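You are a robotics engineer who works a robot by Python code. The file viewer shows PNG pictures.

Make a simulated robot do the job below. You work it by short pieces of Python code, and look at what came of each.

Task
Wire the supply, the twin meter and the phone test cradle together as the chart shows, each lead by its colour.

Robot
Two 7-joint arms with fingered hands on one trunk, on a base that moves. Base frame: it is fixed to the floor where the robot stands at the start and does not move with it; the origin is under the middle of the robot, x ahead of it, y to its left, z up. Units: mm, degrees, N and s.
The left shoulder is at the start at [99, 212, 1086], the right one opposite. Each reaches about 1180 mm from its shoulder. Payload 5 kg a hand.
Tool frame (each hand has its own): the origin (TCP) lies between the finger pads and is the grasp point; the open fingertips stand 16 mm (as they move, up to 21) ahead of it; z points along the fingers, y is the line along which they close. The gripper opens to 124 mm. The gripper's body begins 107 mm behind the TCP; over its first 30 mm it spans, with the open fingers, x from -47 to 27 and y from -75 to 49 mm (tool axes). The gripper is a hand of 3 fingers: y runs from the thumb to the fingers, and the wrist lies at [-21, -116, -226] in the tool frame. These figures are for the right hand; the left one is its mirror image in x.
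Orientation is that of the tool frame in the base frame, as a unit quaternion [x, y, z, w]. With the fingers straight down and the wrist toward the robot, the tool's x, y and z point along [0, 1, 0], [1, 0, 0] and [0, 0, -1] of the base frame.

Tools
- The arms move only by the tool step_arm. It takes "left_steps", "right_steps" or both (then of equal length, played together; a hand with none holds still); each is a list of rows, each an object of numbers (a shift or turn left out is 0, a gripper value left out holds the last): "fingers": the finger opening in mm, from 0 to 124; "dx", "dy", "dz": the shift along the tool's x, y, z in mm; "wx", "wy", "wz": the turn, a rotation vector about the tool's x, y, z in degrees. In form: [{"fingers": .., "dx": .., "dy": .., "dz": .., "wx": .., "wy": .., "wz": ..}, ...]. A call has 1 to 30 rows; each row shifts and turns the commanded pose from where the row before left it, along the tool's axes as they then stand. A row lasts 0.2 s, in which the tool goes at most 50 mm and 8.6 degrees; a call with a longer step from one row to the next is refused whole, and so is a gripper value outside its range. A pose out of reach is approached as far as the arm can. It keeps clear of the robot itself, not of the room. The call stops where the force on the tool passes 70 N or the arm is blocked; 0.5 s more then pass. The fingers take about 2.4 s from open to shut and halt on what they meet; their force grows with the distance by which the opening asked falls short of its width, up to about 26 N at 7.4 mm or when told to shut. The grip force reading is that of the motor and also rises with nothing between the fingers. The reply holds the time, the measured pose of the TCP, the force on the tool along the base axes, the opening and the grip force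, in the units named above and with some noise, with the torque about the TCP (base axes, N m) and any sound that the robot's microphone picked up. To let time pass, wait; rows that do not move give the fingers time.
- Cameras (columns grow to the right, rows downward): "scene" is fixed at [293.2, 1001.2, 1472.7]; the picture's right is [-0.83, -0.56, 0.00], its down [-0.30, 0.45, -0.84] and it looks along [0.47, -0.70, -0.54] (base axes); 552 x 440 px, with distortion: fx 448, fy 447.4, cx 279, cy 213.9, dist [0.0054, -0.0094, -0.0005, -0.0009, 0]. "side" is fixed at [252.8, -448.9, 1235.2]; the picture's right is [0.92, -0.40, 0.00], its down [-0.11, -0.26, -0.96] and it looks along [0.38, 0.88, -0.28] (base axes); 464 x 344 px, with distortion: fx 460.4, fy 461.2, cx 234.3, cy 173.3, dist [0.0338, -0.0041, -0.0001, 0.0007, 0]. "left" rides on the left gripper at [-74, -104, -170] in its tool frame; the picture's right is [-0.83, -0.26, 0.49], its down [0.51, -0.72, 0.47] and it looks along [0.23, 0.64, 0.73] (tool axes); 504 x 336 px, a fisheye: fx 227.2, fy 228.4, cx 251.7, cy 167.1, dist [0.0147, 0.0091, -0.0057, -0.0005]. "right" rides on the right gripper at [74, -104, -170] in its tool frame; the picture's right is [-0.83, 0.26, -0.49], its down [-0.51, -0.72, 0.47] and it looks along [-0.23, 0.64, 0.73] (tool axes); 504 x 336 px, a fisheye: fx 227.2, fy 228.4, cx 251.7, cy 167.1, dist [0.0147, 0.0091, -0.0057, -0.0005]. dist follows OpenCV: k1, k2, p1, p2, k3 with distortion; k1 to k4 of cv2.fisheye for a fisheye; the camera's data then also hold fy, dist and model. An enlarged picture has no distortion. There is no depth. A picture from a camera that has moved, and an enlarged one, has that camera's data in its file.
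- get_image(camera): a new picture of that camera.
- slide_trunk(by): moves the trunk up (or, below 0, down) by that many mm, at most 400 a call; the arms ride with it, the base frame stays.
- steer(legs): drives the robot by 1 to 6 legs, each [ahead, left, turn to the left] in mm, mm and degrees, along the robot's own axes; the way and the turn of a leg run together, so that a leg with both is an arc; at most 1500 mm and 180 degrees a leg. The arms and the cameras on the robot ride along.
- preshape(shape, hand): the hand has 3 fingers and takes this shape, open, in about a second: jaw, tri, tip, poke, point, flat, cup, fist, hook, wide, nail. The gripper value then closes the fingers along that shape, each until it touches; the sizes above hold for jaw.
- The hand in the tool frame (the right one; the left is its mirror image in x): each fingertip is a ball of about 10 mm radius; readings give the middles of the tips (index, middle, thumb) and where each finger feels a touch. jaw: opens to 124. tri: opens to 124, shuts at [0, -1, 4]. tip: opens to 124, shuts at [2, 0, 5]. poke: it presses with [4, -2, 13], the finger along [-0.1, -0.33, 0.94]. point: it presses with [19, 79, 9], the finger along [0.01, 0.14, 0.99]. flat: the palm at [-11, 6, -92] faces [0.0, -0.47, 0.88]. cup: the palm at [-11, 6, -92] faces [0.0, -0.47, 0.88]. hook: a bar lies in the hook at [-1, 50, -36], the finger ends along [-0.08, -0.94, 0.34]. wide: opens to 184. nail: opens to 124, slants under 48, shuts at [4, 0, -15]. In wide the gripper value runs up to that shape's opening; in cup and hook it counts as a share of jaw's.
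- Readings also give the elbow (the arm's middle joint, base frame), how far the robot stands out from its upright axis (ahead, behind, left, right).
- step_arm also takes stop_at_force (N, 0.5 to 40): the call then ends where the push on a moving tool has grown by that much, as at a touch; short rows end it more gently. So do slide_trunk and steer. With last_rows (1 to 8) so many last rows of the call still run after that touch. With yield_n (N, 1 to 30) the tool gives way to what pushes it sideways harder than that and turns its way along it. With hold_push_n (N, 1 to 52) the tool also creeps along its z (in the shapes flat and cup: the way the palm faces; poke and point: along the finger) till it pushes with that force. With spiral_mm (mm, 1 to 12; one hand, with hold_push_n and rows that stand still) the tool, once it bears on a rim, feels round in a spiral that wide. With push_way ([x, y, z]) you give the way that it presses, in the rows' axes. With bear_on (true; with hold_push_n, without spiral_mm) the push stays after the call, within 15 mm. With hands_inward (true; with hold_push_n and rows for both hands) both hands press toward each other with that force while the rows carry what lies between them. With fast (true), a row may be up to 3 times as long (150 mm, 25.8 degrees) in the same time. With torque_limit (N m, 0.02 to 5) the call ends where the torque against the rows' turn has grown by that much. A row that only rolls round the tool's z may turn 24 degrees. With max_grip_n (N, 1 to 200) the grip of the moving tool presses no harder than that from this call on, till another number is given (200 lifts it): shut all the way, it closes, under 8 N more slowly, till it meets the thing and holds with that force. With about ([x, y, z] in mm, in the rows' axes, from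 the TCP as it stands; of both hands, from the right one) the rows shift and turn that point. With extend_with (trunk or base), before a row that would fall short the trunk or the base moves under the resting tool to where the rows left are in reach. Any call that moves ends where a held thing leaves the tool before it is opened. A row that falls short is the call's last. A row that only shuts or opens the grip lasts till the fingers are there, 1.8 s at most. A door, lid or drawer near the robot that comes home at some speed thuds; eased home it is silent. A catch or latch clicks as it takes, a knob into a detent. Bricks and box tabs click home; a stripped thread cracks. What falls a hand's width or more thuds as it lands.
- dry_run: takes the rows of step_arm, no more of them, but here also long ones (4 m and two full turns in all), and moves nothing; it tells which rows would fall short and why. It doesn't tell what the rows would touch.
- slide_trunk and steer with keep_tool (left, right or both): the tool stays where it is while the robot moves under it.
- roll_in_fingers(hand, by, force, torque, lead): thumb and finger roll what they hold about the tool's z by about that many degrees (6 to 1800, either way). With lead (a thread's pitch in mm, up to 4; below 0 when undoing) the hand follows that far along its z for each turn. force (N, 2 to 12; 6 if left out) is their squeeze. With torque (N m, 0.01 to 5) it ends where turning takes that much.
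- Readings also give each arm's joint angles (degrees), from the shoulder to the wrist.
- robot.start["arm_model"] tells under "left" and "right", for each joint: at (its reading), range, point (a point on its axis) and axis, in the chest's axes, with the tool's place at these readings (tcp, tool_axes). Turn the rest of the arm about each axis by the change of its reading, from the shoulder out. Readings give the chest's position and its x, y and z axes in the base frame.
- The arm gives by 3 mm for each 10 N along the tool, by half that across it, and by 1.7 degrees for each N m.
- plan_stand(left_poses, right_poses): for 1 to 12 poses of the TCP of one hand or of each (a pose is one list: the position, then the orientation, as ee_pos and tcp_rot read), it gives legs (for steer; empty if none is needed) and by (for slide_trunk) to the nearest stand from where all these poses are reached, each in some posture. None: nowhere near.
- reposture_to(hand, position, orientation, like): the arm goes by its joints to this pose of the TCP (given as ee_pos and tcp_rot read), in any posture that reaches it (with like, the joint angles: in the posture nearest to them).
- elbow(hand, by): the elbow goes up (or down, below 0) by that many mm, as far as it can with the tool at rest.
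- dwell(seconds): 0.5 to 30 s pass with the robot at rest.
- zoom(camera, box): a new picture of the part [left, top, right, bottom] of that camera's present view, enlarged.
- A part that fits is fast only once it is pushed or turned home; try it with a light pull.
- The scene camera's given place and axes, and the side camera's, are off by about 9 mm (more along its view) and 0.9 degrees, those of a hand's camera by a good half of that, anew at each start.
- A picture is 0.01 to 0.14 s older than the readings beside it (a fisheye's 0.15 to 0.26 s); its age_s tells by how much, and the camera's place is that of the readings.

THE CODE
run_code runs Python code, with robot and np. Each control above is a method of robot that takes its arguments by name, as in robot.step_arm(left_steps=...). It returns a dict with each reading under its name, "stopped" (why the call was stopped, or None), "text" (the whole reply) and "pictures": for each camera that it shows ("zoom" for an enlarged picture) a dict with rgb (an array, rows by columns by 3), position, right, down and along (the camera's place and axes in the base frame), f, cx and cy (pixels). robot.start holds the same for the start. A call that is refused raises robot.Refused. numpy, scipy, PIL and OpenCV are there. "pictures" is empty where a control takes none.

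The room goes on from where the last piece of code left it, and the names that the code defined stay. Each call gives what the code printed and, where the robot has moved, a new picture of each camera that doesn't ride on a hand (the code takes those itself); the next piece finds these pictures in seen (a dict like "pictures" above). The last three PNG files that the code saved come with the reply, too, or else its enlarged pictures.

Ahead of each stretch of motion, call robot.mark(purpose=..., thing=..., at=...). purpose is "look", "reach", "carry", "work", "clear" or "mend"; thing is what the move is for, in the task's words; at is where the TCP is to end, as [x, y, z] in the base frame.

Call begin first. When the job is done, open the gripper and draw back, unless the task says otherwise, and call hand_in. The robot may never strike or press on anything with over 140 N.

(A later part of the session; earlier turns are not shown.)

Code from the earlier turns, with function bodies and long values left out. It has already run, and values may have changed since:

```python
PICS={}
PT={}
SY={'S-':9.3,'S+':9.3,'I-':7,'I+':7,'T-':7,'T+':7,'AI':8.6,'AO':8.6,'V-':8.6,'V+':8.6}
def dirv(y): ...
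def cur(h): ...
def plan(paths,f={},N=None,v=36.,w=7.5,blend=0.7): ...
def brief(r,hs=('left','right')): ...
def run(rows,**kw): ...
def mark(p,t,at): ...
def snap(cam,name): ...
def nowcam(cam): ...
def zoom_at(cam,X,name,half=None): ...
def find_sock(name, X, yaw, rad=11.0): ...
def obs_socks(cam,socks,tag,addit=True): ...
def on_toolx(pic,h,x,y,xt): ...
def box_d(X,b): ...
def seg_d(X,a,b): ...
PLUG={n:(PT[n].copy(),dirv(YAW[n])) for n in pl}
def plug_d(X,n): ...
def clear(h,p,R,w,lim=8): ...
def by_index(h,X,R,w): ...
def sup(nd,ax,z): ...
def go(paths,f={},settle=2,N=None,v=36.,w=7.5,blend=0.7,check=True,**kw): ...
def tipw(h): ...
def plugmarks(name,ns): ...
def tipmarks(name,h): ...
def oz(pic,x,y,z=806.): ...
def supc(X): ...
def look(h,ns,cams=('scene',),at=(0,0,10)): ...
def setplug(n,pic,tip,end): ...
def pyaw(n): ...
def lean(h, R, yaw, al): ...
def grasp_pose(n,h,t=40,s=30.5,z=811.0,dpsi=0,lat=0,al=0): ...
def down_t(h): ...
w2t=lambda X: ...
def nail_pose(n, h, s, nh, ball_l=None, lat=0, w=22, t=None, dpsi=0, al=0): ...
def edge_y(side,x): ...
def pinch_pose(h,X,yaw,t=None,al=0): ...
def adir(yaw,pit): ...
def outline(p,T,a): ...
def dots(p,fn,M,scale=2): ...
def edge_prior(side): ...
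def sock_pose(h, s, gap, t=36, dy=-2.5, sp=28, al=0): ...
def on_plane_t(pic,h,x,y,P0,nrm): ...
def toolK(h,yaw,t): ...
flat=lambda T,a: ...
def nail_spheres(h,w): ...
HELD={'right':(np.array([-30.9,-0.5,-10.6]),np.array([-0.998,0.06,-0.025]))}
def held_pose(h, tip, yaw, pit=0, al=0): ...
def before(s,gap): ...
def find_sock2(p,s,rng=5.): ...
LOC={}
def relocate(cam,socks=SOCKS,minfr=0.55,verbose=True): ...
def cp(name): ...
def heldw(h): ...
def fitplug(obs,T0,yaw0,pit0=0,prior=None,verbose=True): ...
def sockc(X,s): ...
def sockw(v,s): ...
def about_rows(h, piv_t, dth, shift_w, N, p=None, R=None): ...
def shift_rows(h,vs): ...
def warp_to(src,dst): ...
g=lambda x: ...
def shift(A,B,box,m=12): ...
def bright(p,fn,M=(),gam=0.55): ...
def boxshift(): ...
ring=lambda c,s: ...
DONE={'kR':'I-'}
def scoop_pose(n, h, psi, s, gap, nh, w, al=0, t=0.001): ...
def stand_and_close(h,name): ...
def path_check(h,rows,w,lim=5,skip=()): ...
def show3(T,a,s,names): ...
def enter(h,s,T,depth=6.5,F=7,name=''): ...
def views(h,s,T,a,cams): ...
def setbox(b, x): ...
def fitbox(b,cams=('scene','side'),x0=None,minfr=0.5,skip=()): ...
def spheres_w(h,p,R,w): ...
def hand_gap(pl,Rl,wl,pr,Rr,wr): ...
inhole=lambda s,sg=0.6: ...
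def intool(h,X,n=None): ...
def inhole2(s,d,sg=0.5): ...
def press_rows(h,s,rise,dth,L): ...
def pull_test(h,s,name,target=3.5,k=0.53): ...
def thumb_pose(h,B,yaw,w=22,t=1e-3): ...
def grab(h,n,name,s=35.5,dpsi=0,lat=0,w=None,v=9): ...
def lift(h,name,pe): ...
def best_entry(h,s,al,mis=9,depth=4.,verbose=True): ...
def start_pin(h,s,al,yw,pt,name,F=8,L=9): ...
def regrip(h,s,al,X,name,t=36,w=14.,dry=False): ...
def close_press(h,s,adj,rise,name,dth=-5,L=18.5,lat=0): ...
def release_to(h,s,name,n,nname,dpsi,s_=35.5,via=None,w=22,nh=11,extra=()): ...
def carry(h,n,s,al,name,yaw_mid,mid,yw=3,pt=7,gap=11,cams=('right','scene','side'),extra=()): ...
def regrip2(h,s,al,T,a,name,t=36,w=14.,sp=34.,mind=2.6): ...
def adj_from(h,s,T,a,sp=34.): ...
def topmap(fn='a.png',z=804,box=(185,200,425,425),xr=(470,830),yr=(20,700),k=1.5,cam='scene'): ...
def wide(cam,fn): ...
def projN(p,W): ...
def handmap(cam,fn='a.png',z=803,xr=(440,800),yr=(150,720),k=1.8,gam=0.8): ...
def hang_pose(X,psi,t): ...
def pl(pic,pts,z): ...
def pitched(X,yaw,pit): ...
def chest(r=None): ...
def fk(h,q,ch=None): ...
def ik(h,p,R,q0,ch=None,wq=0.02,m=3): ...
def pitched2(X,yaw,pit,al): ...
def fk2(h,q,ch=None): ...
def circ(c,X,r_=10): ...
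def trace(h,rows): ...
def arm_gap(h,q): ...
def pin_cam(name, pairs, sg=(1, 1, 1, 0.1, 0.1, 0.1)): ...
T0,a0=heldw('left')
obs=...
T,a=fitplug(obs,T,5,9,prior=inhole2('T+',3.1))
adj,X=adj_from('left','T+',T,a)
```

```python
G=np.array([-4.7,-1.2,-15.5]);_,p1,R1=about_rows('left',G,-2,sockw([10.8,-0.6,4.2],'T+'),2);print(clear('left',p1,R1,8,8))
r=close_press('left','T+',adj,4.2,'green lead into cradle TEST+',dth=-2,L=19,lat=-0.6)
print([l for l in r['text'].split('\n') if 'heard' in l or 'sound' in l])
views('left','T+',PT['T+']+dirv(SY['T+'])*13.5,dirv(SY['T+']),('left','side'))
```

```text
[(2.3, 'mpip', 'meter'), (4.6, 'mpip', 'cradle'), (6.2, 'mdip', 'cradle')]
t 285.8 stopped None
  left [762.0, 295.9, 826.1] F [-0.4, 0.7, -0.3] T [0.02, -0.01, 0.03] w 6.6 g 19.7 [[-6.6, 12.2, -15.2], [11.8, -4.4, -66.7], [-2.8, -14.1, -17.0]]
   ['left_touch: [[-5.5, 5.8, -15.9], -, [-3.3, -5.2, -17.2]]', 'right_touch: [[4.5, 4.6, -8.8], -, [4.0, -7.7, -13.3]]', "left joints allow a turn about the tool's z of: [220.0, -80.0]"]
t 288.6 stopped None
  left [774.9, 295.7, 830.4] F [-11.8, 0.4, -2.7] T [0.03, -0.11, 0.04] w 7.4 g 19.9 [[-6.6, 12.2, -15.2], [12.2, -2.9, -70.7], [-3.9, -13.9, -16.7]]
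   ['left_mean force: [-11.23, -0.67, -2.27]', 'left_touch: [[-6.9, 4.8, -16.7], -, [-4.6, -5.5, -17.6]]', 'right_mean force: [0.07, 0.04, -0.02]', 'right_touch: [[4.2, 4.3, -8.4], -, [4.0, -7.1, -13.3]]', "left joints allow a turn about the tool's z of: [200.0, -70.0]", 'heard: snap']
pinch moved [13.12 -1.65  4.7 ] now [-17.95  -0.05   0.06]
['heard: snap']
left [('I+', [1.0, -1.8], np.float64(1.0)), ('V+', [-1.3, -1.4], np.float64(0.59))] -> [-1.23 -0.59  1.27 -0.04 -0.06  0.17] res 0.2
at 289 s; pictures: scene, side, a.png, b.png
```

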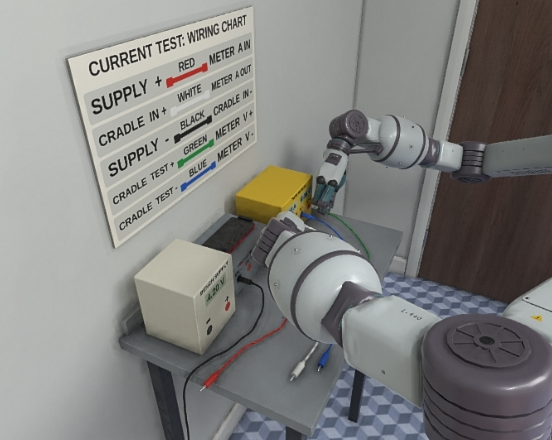

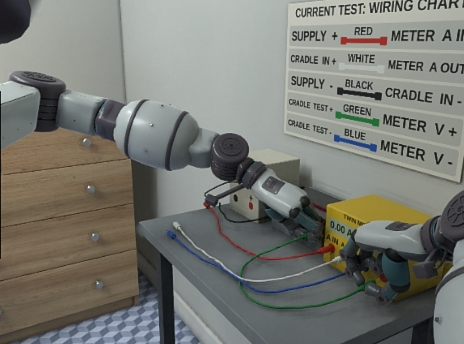

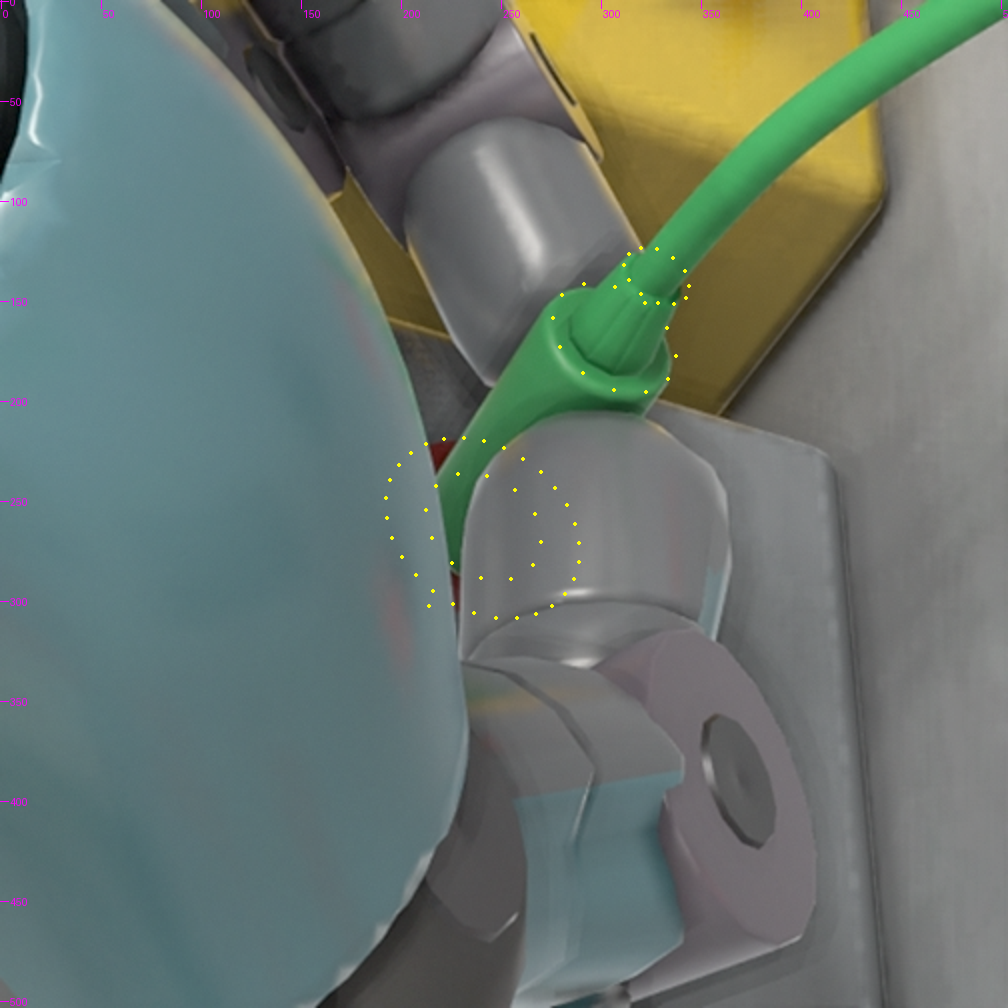

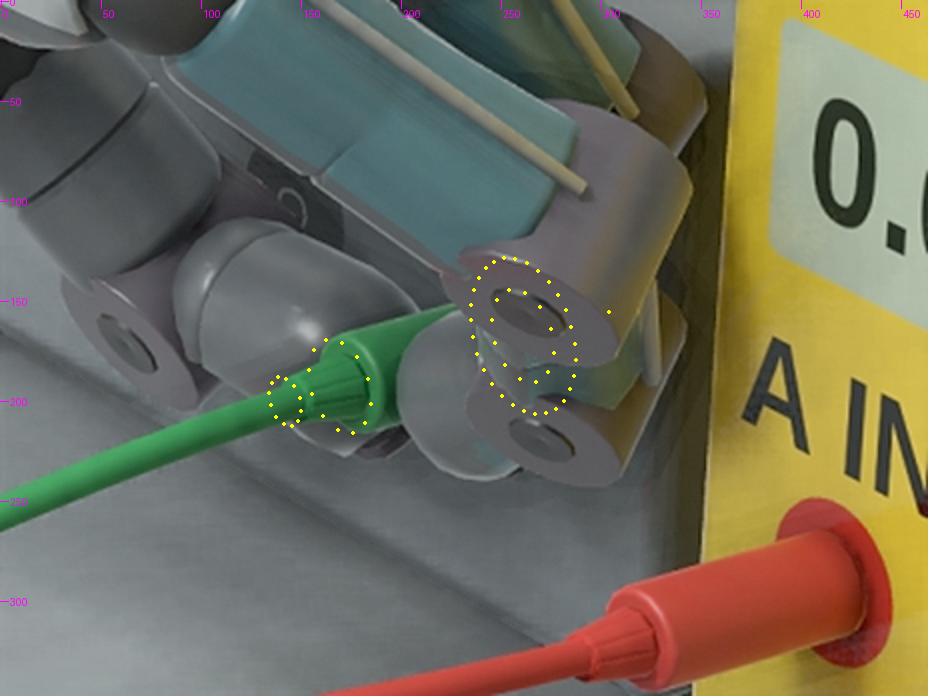

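```python
r=pull_test('left','T+','green lead in cradle TEST+',4.5,0.55)
import linecache
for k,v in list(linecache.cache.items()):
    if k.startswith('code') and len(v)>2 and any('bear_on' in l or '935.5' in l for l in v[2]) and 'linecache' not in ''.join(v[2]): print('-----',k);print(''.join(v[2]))
```

```text
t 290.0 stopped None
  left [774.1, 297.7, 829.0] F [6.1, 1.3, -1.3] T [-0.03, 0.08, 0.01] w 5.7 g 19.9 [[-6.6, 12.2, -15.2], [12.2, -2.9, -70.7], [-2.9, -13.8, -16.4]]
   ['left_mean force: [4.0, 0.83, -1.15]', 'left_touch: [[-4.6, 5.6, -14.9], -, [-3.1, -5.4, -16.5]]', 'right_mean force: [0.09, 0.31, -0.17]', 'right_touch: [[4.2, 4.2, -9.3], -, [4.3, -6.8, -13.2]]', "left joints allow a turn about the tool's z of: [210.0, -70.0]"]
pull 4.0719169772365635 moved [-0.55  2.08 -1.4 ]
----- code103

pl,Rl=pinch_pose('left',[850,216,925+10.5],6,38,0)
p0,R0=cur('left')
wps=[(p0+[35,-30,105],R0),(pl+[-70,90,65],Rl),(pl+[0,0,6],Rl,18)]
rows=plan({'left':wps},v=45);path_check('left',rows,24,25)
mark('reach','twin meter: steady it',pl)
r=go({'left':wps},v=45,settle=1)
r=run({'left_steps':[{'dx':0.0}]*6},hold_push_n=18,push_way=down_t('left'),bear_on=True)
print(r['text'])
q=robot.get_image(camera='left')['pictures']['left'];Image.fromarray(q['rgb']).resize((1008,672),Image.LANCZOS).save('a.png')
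at 290 s; pictures: scene, side
```

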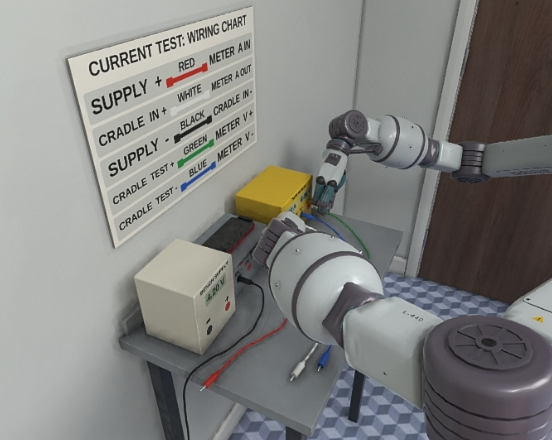

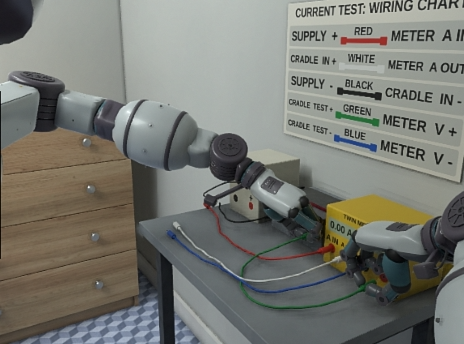

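```python
DONE['gL']='T+';PLUG['gL']=(PT['T+']+dirv(SY['T+'])*13.5,dirv(SY['T+']))
T,a=heldw('right');print(sockc(T,'V+'));views('right','V+',T,a,('right','scene','side'))
```

```text
[-11.71  -1.42   1.63]
right [] -> [0. 0. 0. 0. 0. 0.] res None
at 290 s; pictures: a.png, b.png, c.png
```

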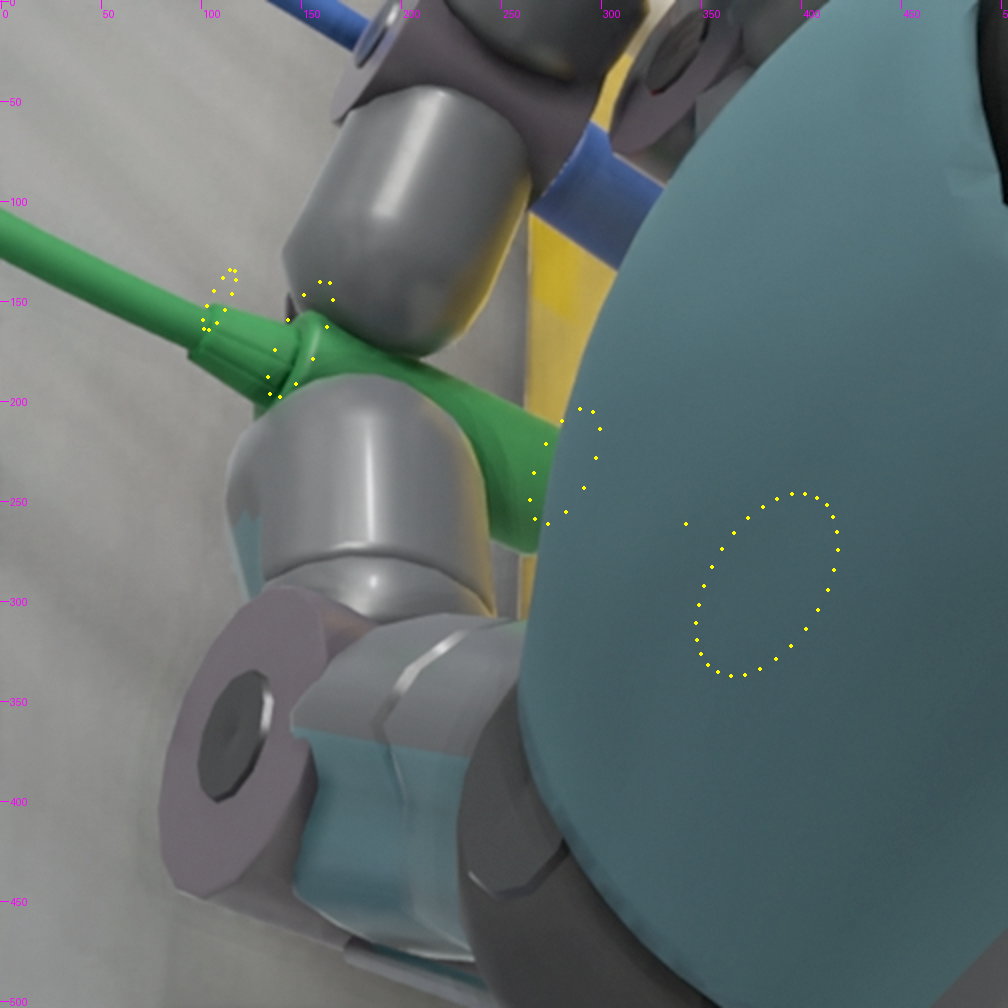

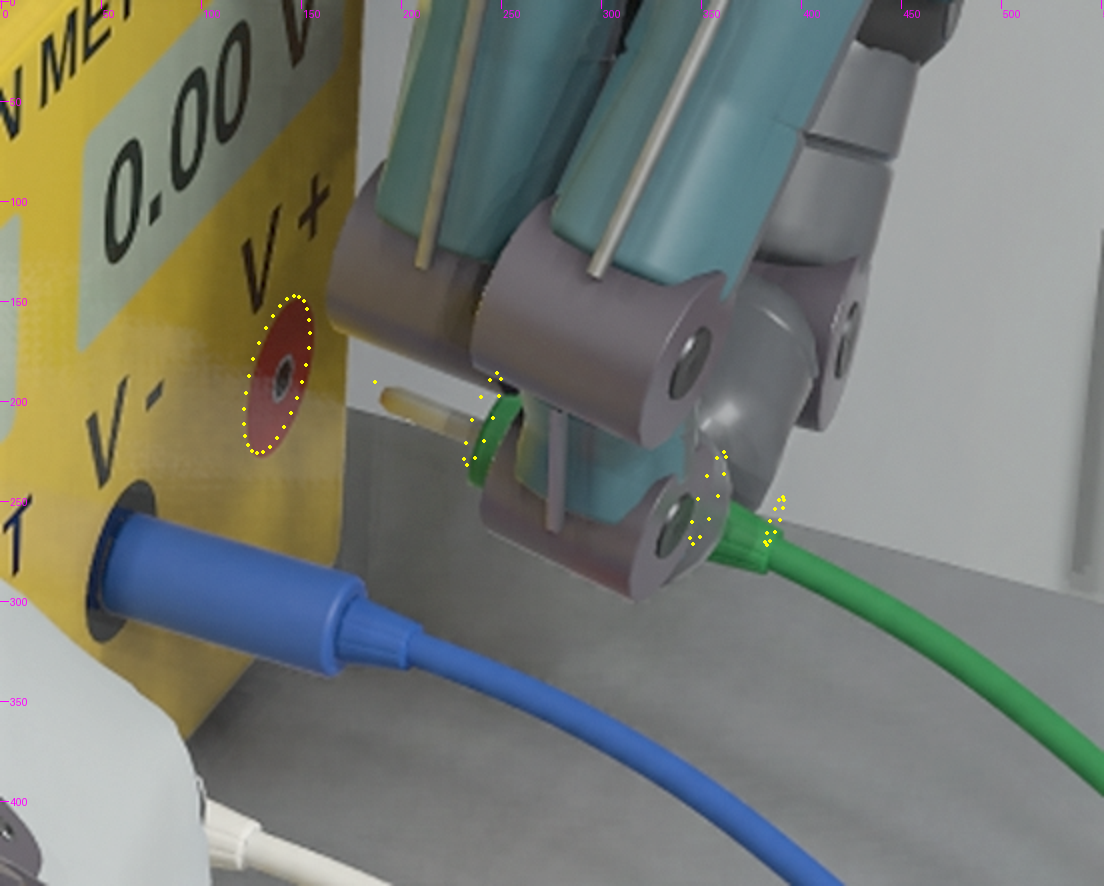

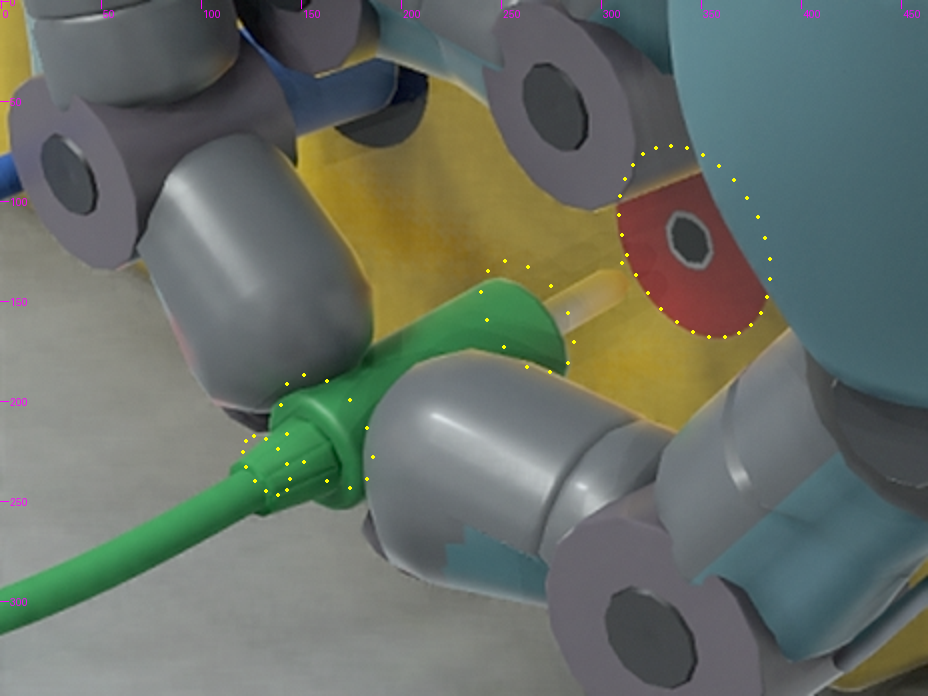

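```python
obs=[('s_m',0,380,398,0.35),('s_m','p',420,393),('s_m','p',415,419),('s_m','f',478,440,0.5),('s_m',49.7,774,550,0.4),('d_m','p',580,281),('d_m','p',595,320),('d_m',0,625,281,0.6),('d_m','e',400,326),('d_m','e',470,286),('d_m','f',545,300,0.4),('d_m',49.7,254,487,0.4),
 ('r_m','e',450,373,0.8),('r_m','e',550,422,0.8),('r_m','e',510,547,0.8),('r_m',49.7,203,330,0.9)]
T,a=fitplug(obs,T,9,8);p,R=cur('right');print(sockc(T,'V+'),R.T@(T-p),R.T@a);TGR=(T,a)
for cam,L in (('scene','s_m'),('side','d_m')): print(cam,find_sock2(cp(L),'V+'))
h='left';s='T+';p0,R0=cur(h)
mark('clear','green lead, left plug',p0+sockw([-14,4,22],s))
r=run({'left_steps':[dict(shift_rows(h,[sockw([1.5,0,0],s)])[0],fingers=15.0),{'dx':0.0}]})
p0,R0=cur(h);pl,Rl=pinch_pose('left',[850,216,925+10.5],6,38,0)
wps=[(p0+sockw([-14,4,20],s),R0,12),(p0+sockw([-22,2,85],s),R0,30),(pl+[-35,25,38],Rl,30),(pl+[0,0,6],Rl,14)]
rows=plan({'left':wps});path_check('left',rows,15,4);pr_,Rr_=cur('right');print(min(hand_gap(*x,20,pr_,Rr_,5) for x in trace('left',rows)))
print(robot.dry_run(**rows)['text'][:200])
```

```text
tip [776.94  95.68 839.94] yaw 7.7 pitch 8.3 sd [0.2  0.21 0.18 0.53 0.46]
  res s/0:[-0.5, -1.9] s/p:[-1.2] s/p:[-2.1] s/f:[-0.6] s/49.7:[-0.5, -1.0] d/p:[-0.8] d/p:[-0.0] d/0:[-0.7, 0.0] d/e:[1.8] d/e:[2.1] d/f:[1.8] d/49.7:[-0.3, 0.1] r/e:[-1.5] r/e:[-1.6] r/e:[2.2] r/49.7:[-1.8, -1.3]
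[-12.16  -1.83   0.1 ] [-30.24  -0.35 -11.  ] [-1.    0.04 -0.06]
scene (array([139.78, 188.64]), (np.float64(-1.1504797426978448), np.float64(-1.141300597173429)), np.float64(0.9166666666666666))
side (array([345.91, 119.9 ]), (np.float64(0.14767265812443903), np.float64(-0.004586846053827088)), np.float64(0.48333333333333334))
t 290.9 stopped None
  left [774.7, 295.5, 831.2] F [0.5, -0.5, -0.8] T [0.06, 0.02, -0.01] w 10.3 g 0.0 [[-5.8, 13.7, -15.0], [12.2, -2.9, -70.7], [-2.4, -16.9, -16.5]]
   ['right_touch: [[4.2, 3.5, -8.9], -, [4.2, -6.3, -13.4]]', "left joints allow a turn about the tool's z of: [210.0, -70.0]"]
  row 0 [772. 296. 835.] [(-0.5, 'tb', 'gL'), (1.9, 'mpip', 'meter'), (2.0, 'tnail', 'gL'), (3.4, 'ib', 'gL')]
  row 1 [766. 297. 844.] [(2.4, 'tnail', 'gL'), (3.7, 'tb', 'gL')]
(np.float64(76.2), 'pip', 'mmcp')
every row is in reach
left fingertips at the last pose, as now bent (base frame): [[849.0, 203.0, 940.0], [827.0, 218.0, 995.0], [848.0, 234.0, 944.0]]
at 291 s; pictures: scene, side
```

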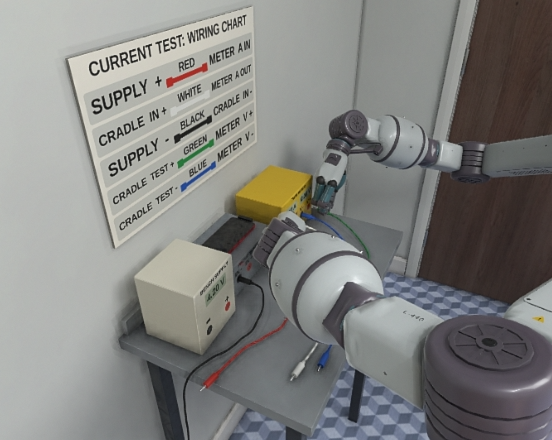

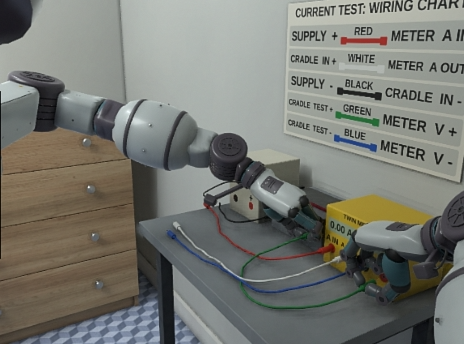

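```python
r=run({'left_steps':[{'dx':0.0}]})
p0,R0=cur(h)
wps=[(p0+sockw([-14,6,20],s),R0,10),(p0+sockw([-22,4,85],s),R0,30),(pl+[-35,25,38],Rl,30),(pl+[0,0,6],Rl,14)]
mark('reach','twin meter: steady it',pl)
r=go({'left':wps},f={'left':{3:24}},settle=1)
r=run({'left_steps':[{'dx':0.0}]*6},hold_push_n=18,push_way=down_t('left'),bear_on=True)
T,a=TGR;views('right','V+',T,a,('scene','side'))
for cam,L in (('scene','s_m'),('side','d_m')): print(cam,find_sock2(cp(L),'V+'))
print(cur('right')[0])
```

```text
t 291.6 stopped None
  left [774.7, 295.5, 831.4] F [-0.9, -0.2, -0.6] T [0.0, -0.01, 0.01] w 15.2 g 0.0 [[-5.5, 17.8, -14.3], [11.9, -5.3, -58.7], [-2.3, -18.7, -15.5]]
   ['left_mean force: [0.16, -0.15, 0.19]', 'right_mean force: [-0.11, 0.26, 0.03]', 'right_touch: [[3.8, 3.8, -8.6], -, [3.9, -7.0, -12.8]]', "left joints allow a turn about the tool's z of: [210.0, -70.0]"]
t 295.1 stopped None
  left [861.5, 218.1, 930.8] F [0.4, 0.0, -0.3] T [-0.01, -0.06, 0.0] w 23.3 g 0.1 [[-5.2, 21.6, -14.3], [11.9, -3.8, -56.6], [-2.7, -23.3, -16.5]]
   ['right_touch: [[3.9, 4.4, -9.1], -, [3.9, -7.3, -13.5]]', "left joints allow a turn about the tool's z of: [160.0, -10.0]"]
t 296.4 stopped None
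  left [863.2, 219.0, 925.9] F [5.4, 1.0, 17.4] T [-0.26, 0.14, 0.08] w 25.2 g 0.1 [[-4.2, 21.5, -14.8], [11.9, -3.8, -56.6], [-2.6, -22.5, -17.0]]
   ['left_mean force: [3.43, 0.14, 11.58]', 'left_still pressing with: 18', 'left_touch: [[-9.9, 15.8, -5.9], -, [-10.5, -15.9, -7.1]]', 'right_mean force: [-0.17, 0.25, 0.01]', 'right_touch: [[4.0, 3.5, -9.5], -, [4.0, -6.5, -13.6]]', "left joints allow a turn about the tool's z of: [160.0, -10.0]"]
scene None
side (array([349.55, 110.65]), (np.float64(0.5639568875589837), np.float64(-0.2830547489511686)), np.float64(0.475))
[747.4  96.5 827.3]
at 296 s; pictures: scene, side, a.png, b.png
```

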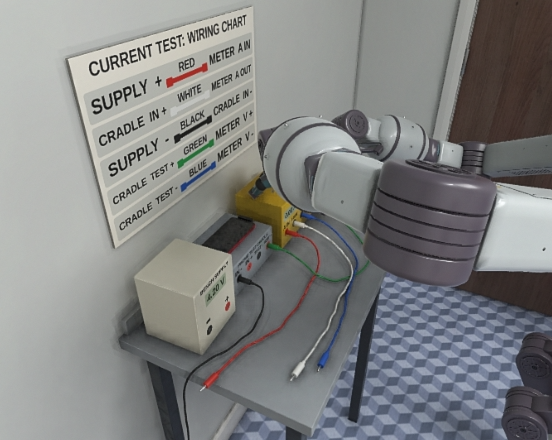

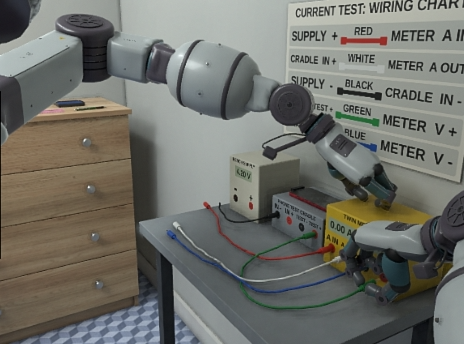

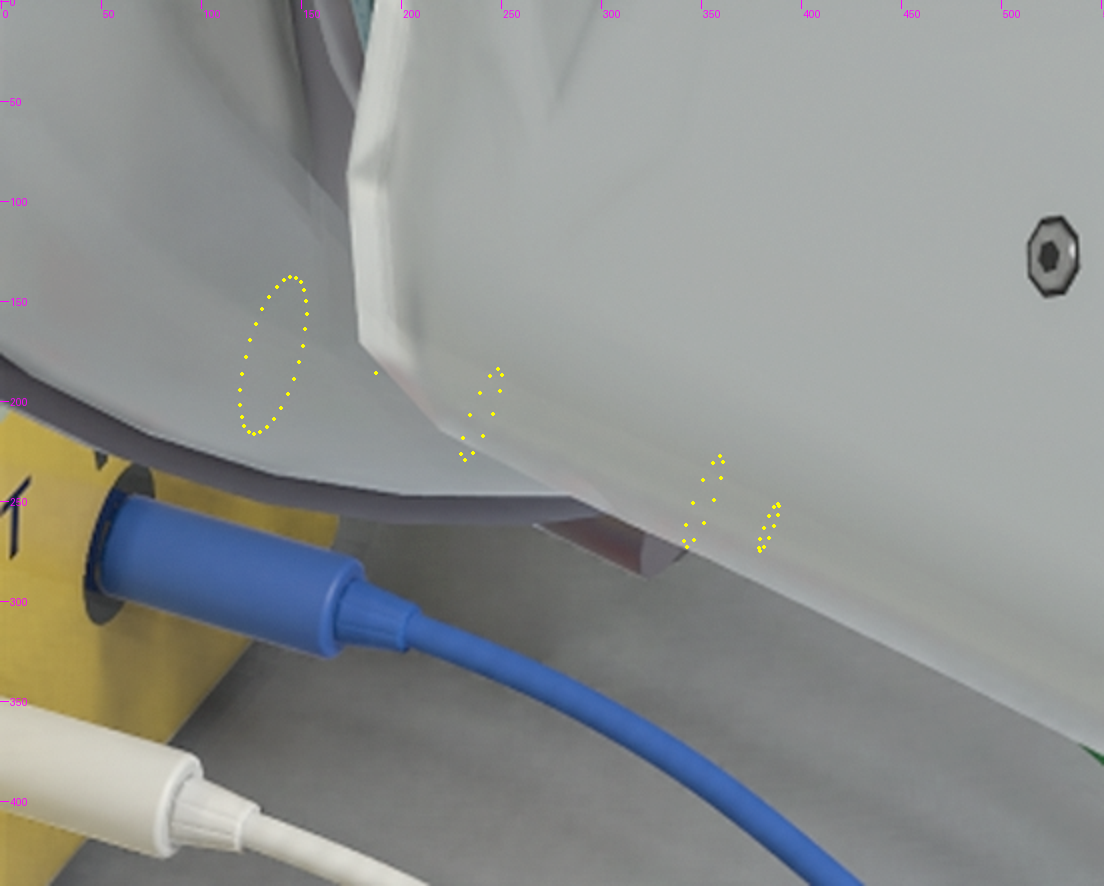

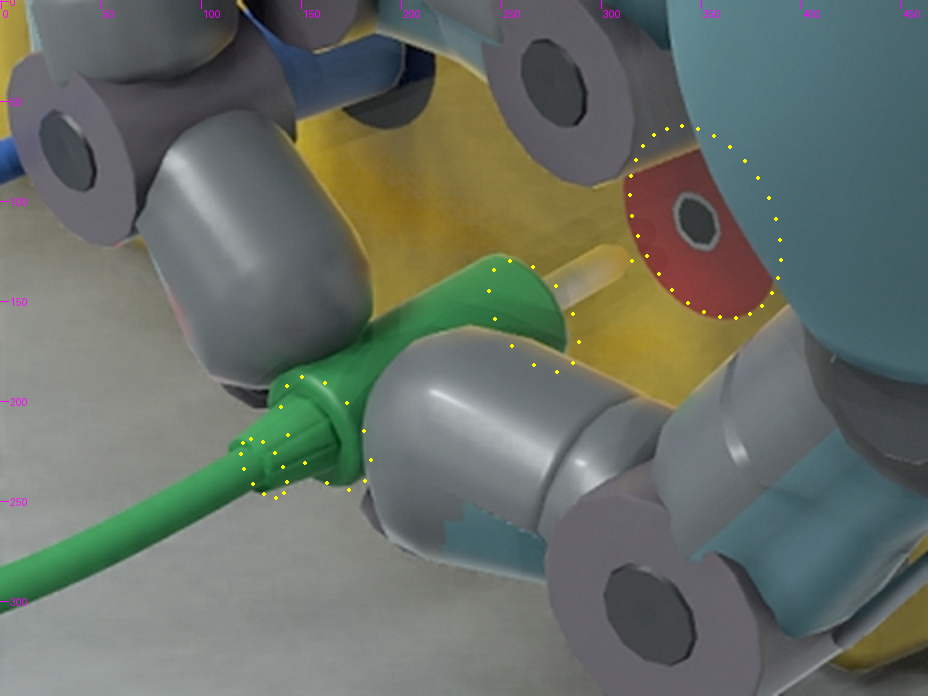

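```python
s='V+';pin_cam('d_m',[(PT[s],(699.5,221.5))])
Test=PT[s]+sockw([-13.2,-2.1,0.9],s)
obs=[('d_m','p',580,257),('d_m','p',595,296),('d_m',0,625,258,0.6),('d_m','e',400,302),('d_m','e',470,262),('d_m','f',545,276,0.4),('d_m',49.7,254,463,0.4)]
T,a=fitplug(obs,Test,7.7,8.3,prior=lambda T,a:np.r_[(T-Test)/0.4,(a-TGR[1])*57/0.7]);print(sockc(T,s))
p,R=cur('right');HELD['right']=(R.T@(T-p),R.T@a)
for al in (16,18):
    pe,Re=held_pose('right',PT[s]+dirv(SY[s])*3.5,SY[s]+2,8,al);print(al,clear('right',pe,Re,5,6))
if np.linalg.norm(T-Test)<0.8:
    T,a=start_pin('right',s,18,2,8,'green lead into meter V+',L=10)
    views('right',s,T,a,('right','side'))
```

```text
d_m cam fix [ 0.14  0.01 -0.05 -0.    0.02 -0.  ]
tip [776.08  95.32 840.99] yaw 7.5 pitch 8.1 sd [0.31 0.29 0.26 0.51 0.5 ]
  res d/p:[-1.1] d/p:[0.3] d/0:[-0.4, -0.5] d/e:[1.1] d/e:[1.6] d/f:[1.0] d/49.7:[-0.3, -1.0]
[-13.05  -2.1    1.15]
16 [(2.5, 'mpip', 'meter'), (2.5, 'palm', 'meter'), (2.6, 'mdip', 'meter'), (3.8, 'mmcp', 'meter')]
18 [(1.7, 'palm', 'meter'), (2.5, 'mdip', 'meter'), (2.6, 'mpip', 'meter'), (3.9, 'mmcp', 'meter')]
t 299.3 stopped None
  right [765.6, 101.8, 826.3] F [-5.8, 0.0, -1.4] T [0.0, -0.06, 0.01] w 3.2 g 11.6 [[7.7, 10.1, -15.1], [-12.9, -2.6, -71.5], [5.8, -14.4, -16.4]]
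   ['left_mean force: [3.78, 1.92, 18.07]', 'left_still pressing with: 18', 'left_touch: [[-9.0, 16.7, -3.8], -, [-10.7, -17.3, -5.7]]', 'right_mean force: [-6.05, 0.33, -0.78]', 'right_touch: [[2.9, 4.1, -7.9], -, [6.2, -6.5, -11.9]]', "right joints allow a turn about the tool's z of: [200.0, -130.0]"]
tip by readings [5.66 1.5  0.21]
right [] -> [0. 0. 0. 0. 0. 0.] res None
at 299 s; pictures: scene, side, a.png, b.png
```

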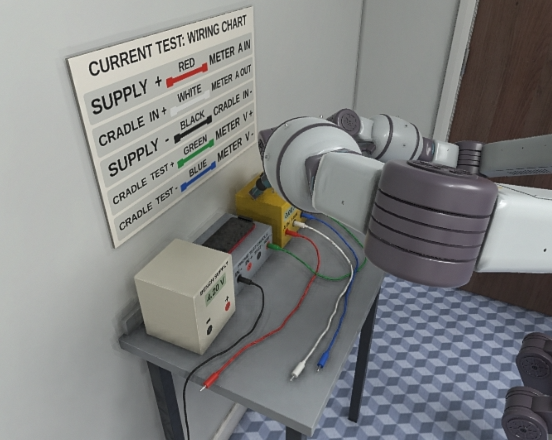

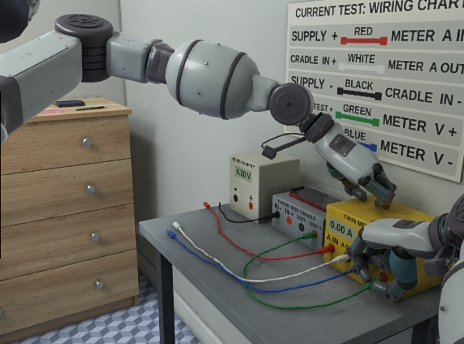

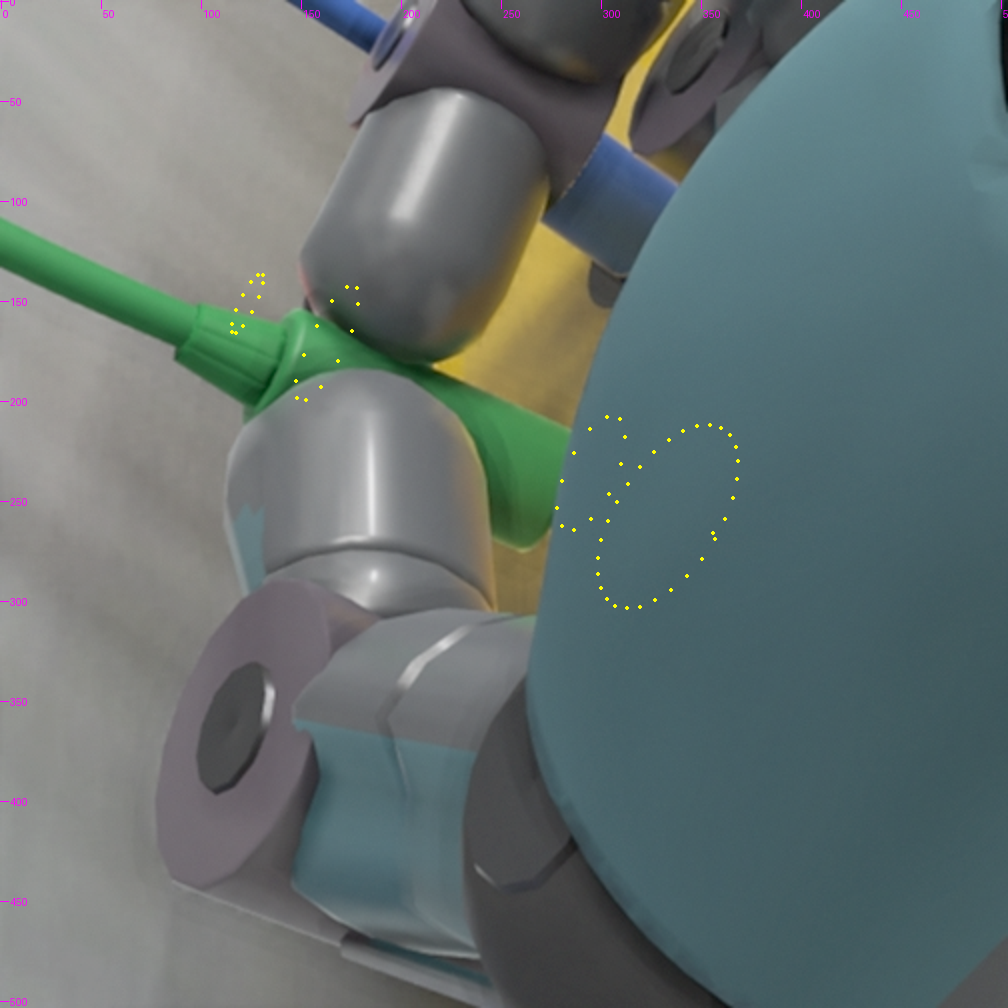

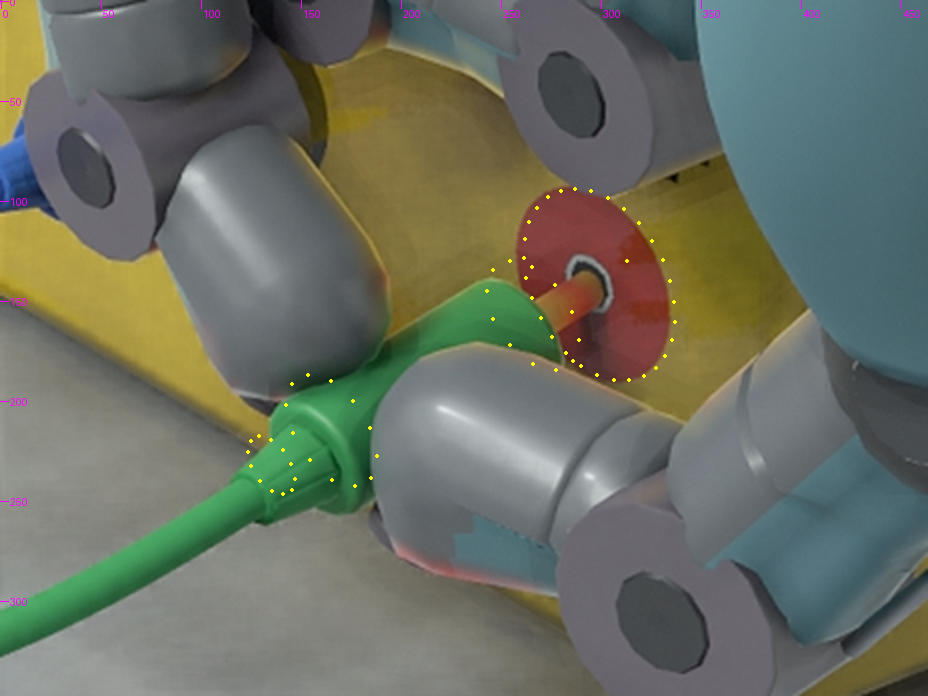

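```python
res=find_sock2(cp('d_m'),s);print(res)
pin_cam('d_m',[(PT[s],tuple((res[0]+.5)*2))])
obs=[('d_m','e',400,338),('d_m','e',470,287),('d_m','f',548,308,0.4),('d_m',49.7,254,497,0.4),('d_m','e',350,510,0.5),('d_m','p',560,283),('d_m','p',575,319),('r_m','e',460,378,1.5),('r_m','e',560,425,1.5),('r_m','e',505,545,1.5),('r_m',49.7,190,330,1.5)]
T,a=fitplug(obs,T,8,9,prior=inhole(s));print(sockc(T,s))
if sockc(T,s)[0]>=2.3:
    r=regrip2('right',s,18,T,a,'green lead into meter V+',mind=2.3)
    views('right',s,T,a,('right','side','scene'))
```

```text
(array([295.69, 141.94]), (np.float64(0.7260842643113624), np.float64(-0.3841643893811668)), np.float64(0.7666666666666667))
d_m cam fix [ 0.16 -0.02 -0.05  0.    0.03 -0.01]
tip [793.16  99.37 840.7 ] yaw 6.0 pitch 13.3 sd [0.89 0.47 0.46 1.63 1.68]
  res d/e:[-0.9] d/e:[1.0] d/f:[0.3] d/49.7:[0.3, 0.5] d/e:[-0.5] d/p:[-0.6] d/p:[-1.0] r/e:[-1.1] r/e:[-1.3] r/e:[1.7] r/49.7:[0.8, -1.6]
[4.38 0.02 0.86]
depth [4.38 0.02 0.86] pinch by readings [-27.9    1.2   -4.89] plug point [-28.71   0.25  -6.95] push 5.763334198029344
clear [(1.0, 'dip', 'bR')]
t 302.9 stopped None
  right [773.8, 99.5, 824.3] F [-0.4, -1.5, 0.4] T [0.04, -0.01, 0.05] w 13.4 g 0.1 [[5.7, 17.1, -15.4], [-12.9, -4.8, -58.2], [3.2, -17.3, -17.3]]
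   ['left_mean force: [2.98, 2.34, 18.28]', 'left_still pressing with: 18', 'left_touch: [[-9.1, 16.2, -5.2], -, -]', 'right_mean force: [-0.37, -0.07, 0.41]', 'right_touch: [[5.7, 41.5, -13.0], -, -]', "right joints allow a turn about the tool's z of: [180.0, -240.0]"]
[5.7, 17.1, -15.4] [-28.49  15.63  -1.44]
[3.2, -17.3, -17.3] [-27.59 -17.94  -9.53]
right [('I+', [-7.4, -0.7], np.float64(0.88))] -> [ 0.02 -0.85 -0.25  0.31  0.01 -0.01] res 0.1
at 303 s; pictures: scene, side, a.png, b.png, c.png
```

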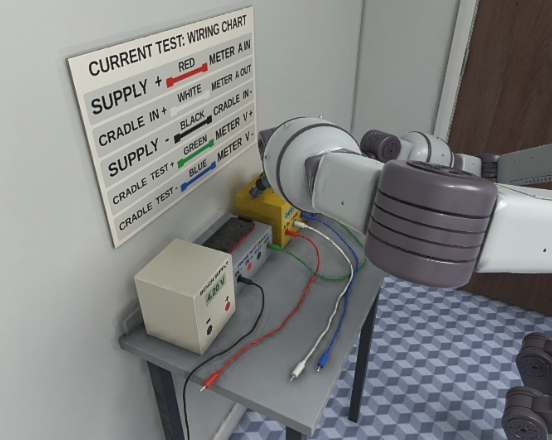

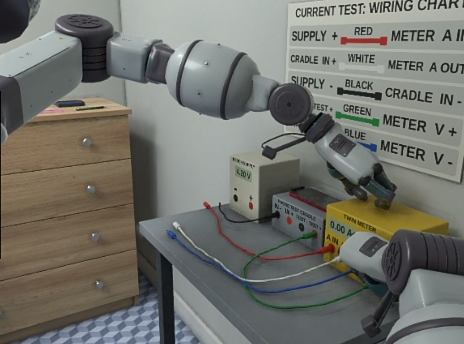

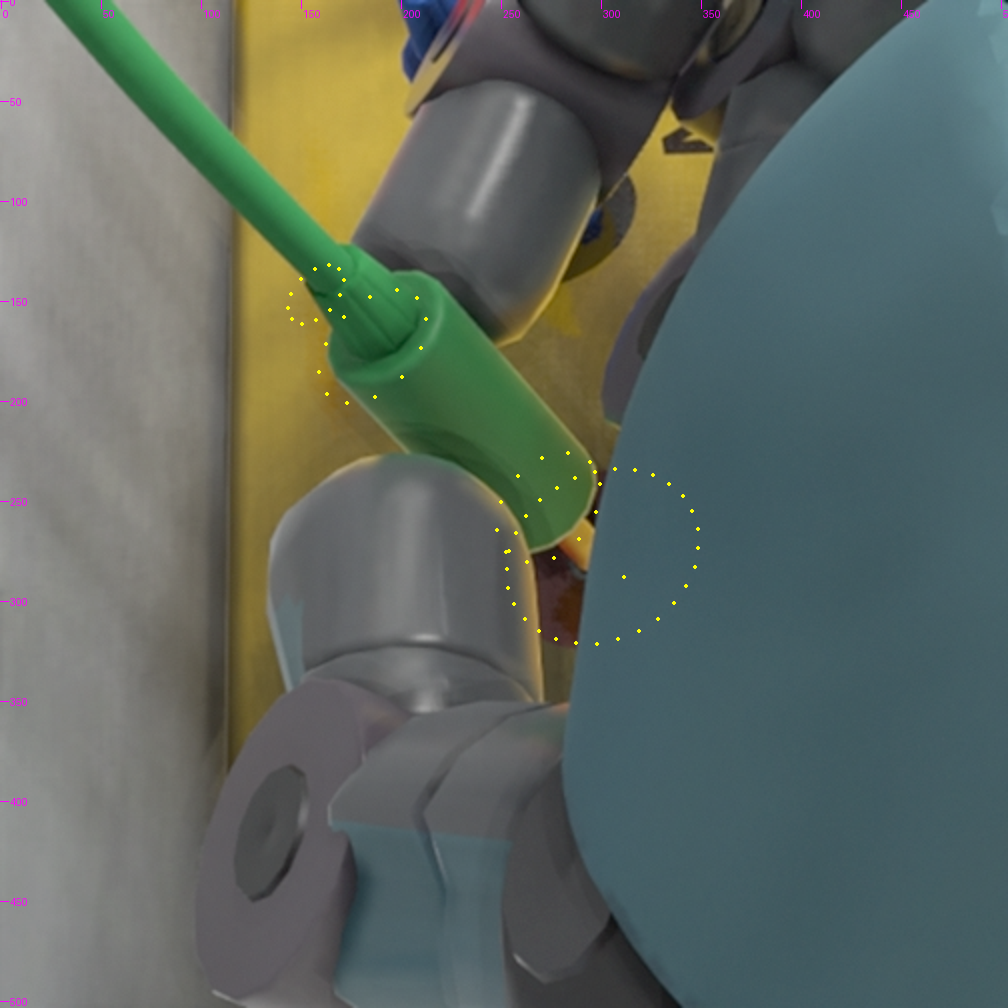

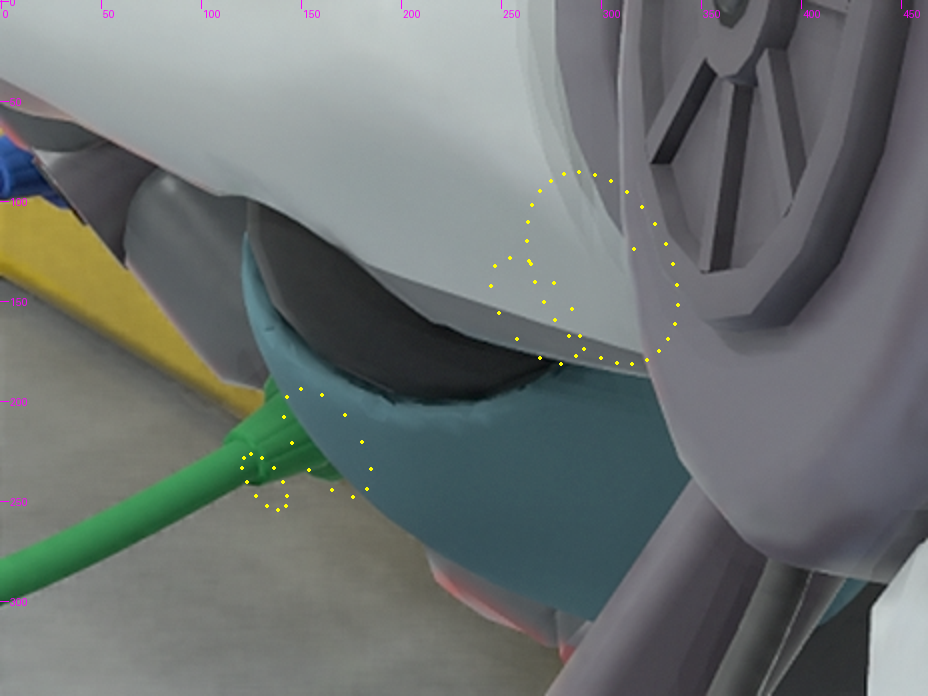

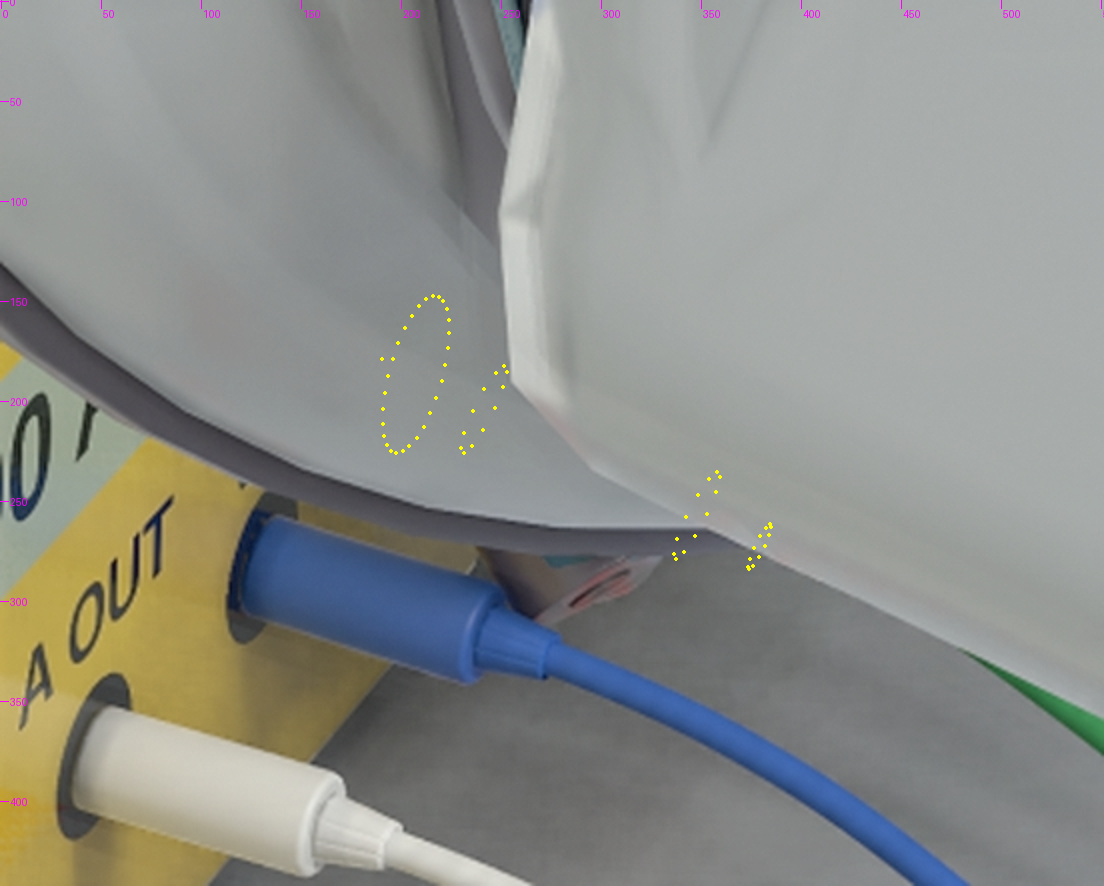

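```python
LOC['d']=(LOC['d'][0],LOC['d'][1]+np.array([0.16,-0.02,-0.05,0,0.03,-0.01]))
obs=[('r_m','e',470,319),('r_m','e',570,430),('r_m','e',345,388),('r_m','e',400,444),('r_m','f',583,515,0.4),('r_m','f',555,545,0.4),('r_m',49.7,335,268,0.4),('r_m','p',566,550,0.4),('d_m',49.7,243,457,0.4)]
T,a=fitplug(obs,T,6,9,prior=inhole2(s,3.2));print(sockc(T,s))
adj,X=adj_from('right',s,T,a);print(adj,X)
```

```text
tip [792.18  99.15 840.15] yaw 5.3 pitch 10.0 sd [0.41 0.46 0.35 0.92 0.74]
  res r/e:[0.6] r/e:[0.8] r/e:[1.6] r/e:[1.5] r/f:[-0.6] r/f:[0.3] r/49.7:[0.3, 0.5] r/p:[-0.3] d/49.7:[0.3, 1.4]
[ 3.38 -0.09  0.32]
plug point [-30.1    0.58  -5.59] adj by hand cam [-0.82  1.37  0.13] by readings [-2.18  2.59  0.81]
[-1.29  1.8   0.37] [-30.1    0.58  -5.59]
at 303 s; pictures: none, as the robot has not moved
```

```python
r=close_press('right',s,np.array([-1.2,1.0,0.6]),5.2,'green lead into meter V+',dth=-4,L=19,lat=0.2)
views('right',s,PT[s]+dirv(SY[s])*13.5,dirv(SY[s]),('right','side'))
```

```text
t 303.8 stopped None
  right [773.4, 100.7, 825.4] F [0.3, 0.5, 0.2] T [-0.02, 0.0, 0.0] w 8.6 g 19.7 [[5.6, 13.0, -14.8], [-11.8, -5.0, -60.1], [2.8, -13.8, -17.8]]
   ['left_still pressing with: 18', 'left_touch: [[-9.5, 16.8, -5.2], -, -]', 'right_touch: [[5.9, 6.4, -17.9], -, [2.7, -4.8, -18.1]]', "right joints allow a turn about the tool's z of: [180.0, -240.0]"]
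t 306.7 stopped stopped in row 12 (right hand): the force on the tool changed by as much as was asked; the commanded pose now lies on the row's line, as far along as the tool got
  right [783.8, 102.4, 828.0] F [-6.6, -2.1, -1.6] T [0.07, -0.11, 0.0] w 7.6 g 20.4 [[6.0, 11.8, -15.0], [-12.5, -3.1, -71.7], [4.0, -13.0, -17.5]]
   ['left_mean force: [3.84, 3.03, 17.37]', 'left_still pressing with: 18', 'left_touch: [[-9.3, 15.9, -4.8], -, -]', 'right_mean force: [-18.17, -3.52, -3.82]', 'right_touch: [[5.3, 6.7, -16.8], [-24.8, 28.3, -31.1], [3.5, -5.1, -18.3]]', "right joints allow a turn about the tool's z of: [180.0, -230.0]", 'heard: snap', "stopped in row 12 (right hand): the force on the tool changed by as much as was asked; the commanded pose now lies on the row's line, as far along as the tool got"]
pinch moved [11.2   0.25  3.38] now [-16.8   -0.47  -2.15]
right [('S+', [-2.7, -3.4], np.float64(0.55)), ('I+', [-3.0, -3.0], np.float64(0.76))] -> [ 0.66 -1.56  0.11  0.11  0.24  0.01] res 0.8
at 307 s; pictures: scene, side, a.png, b.png
```

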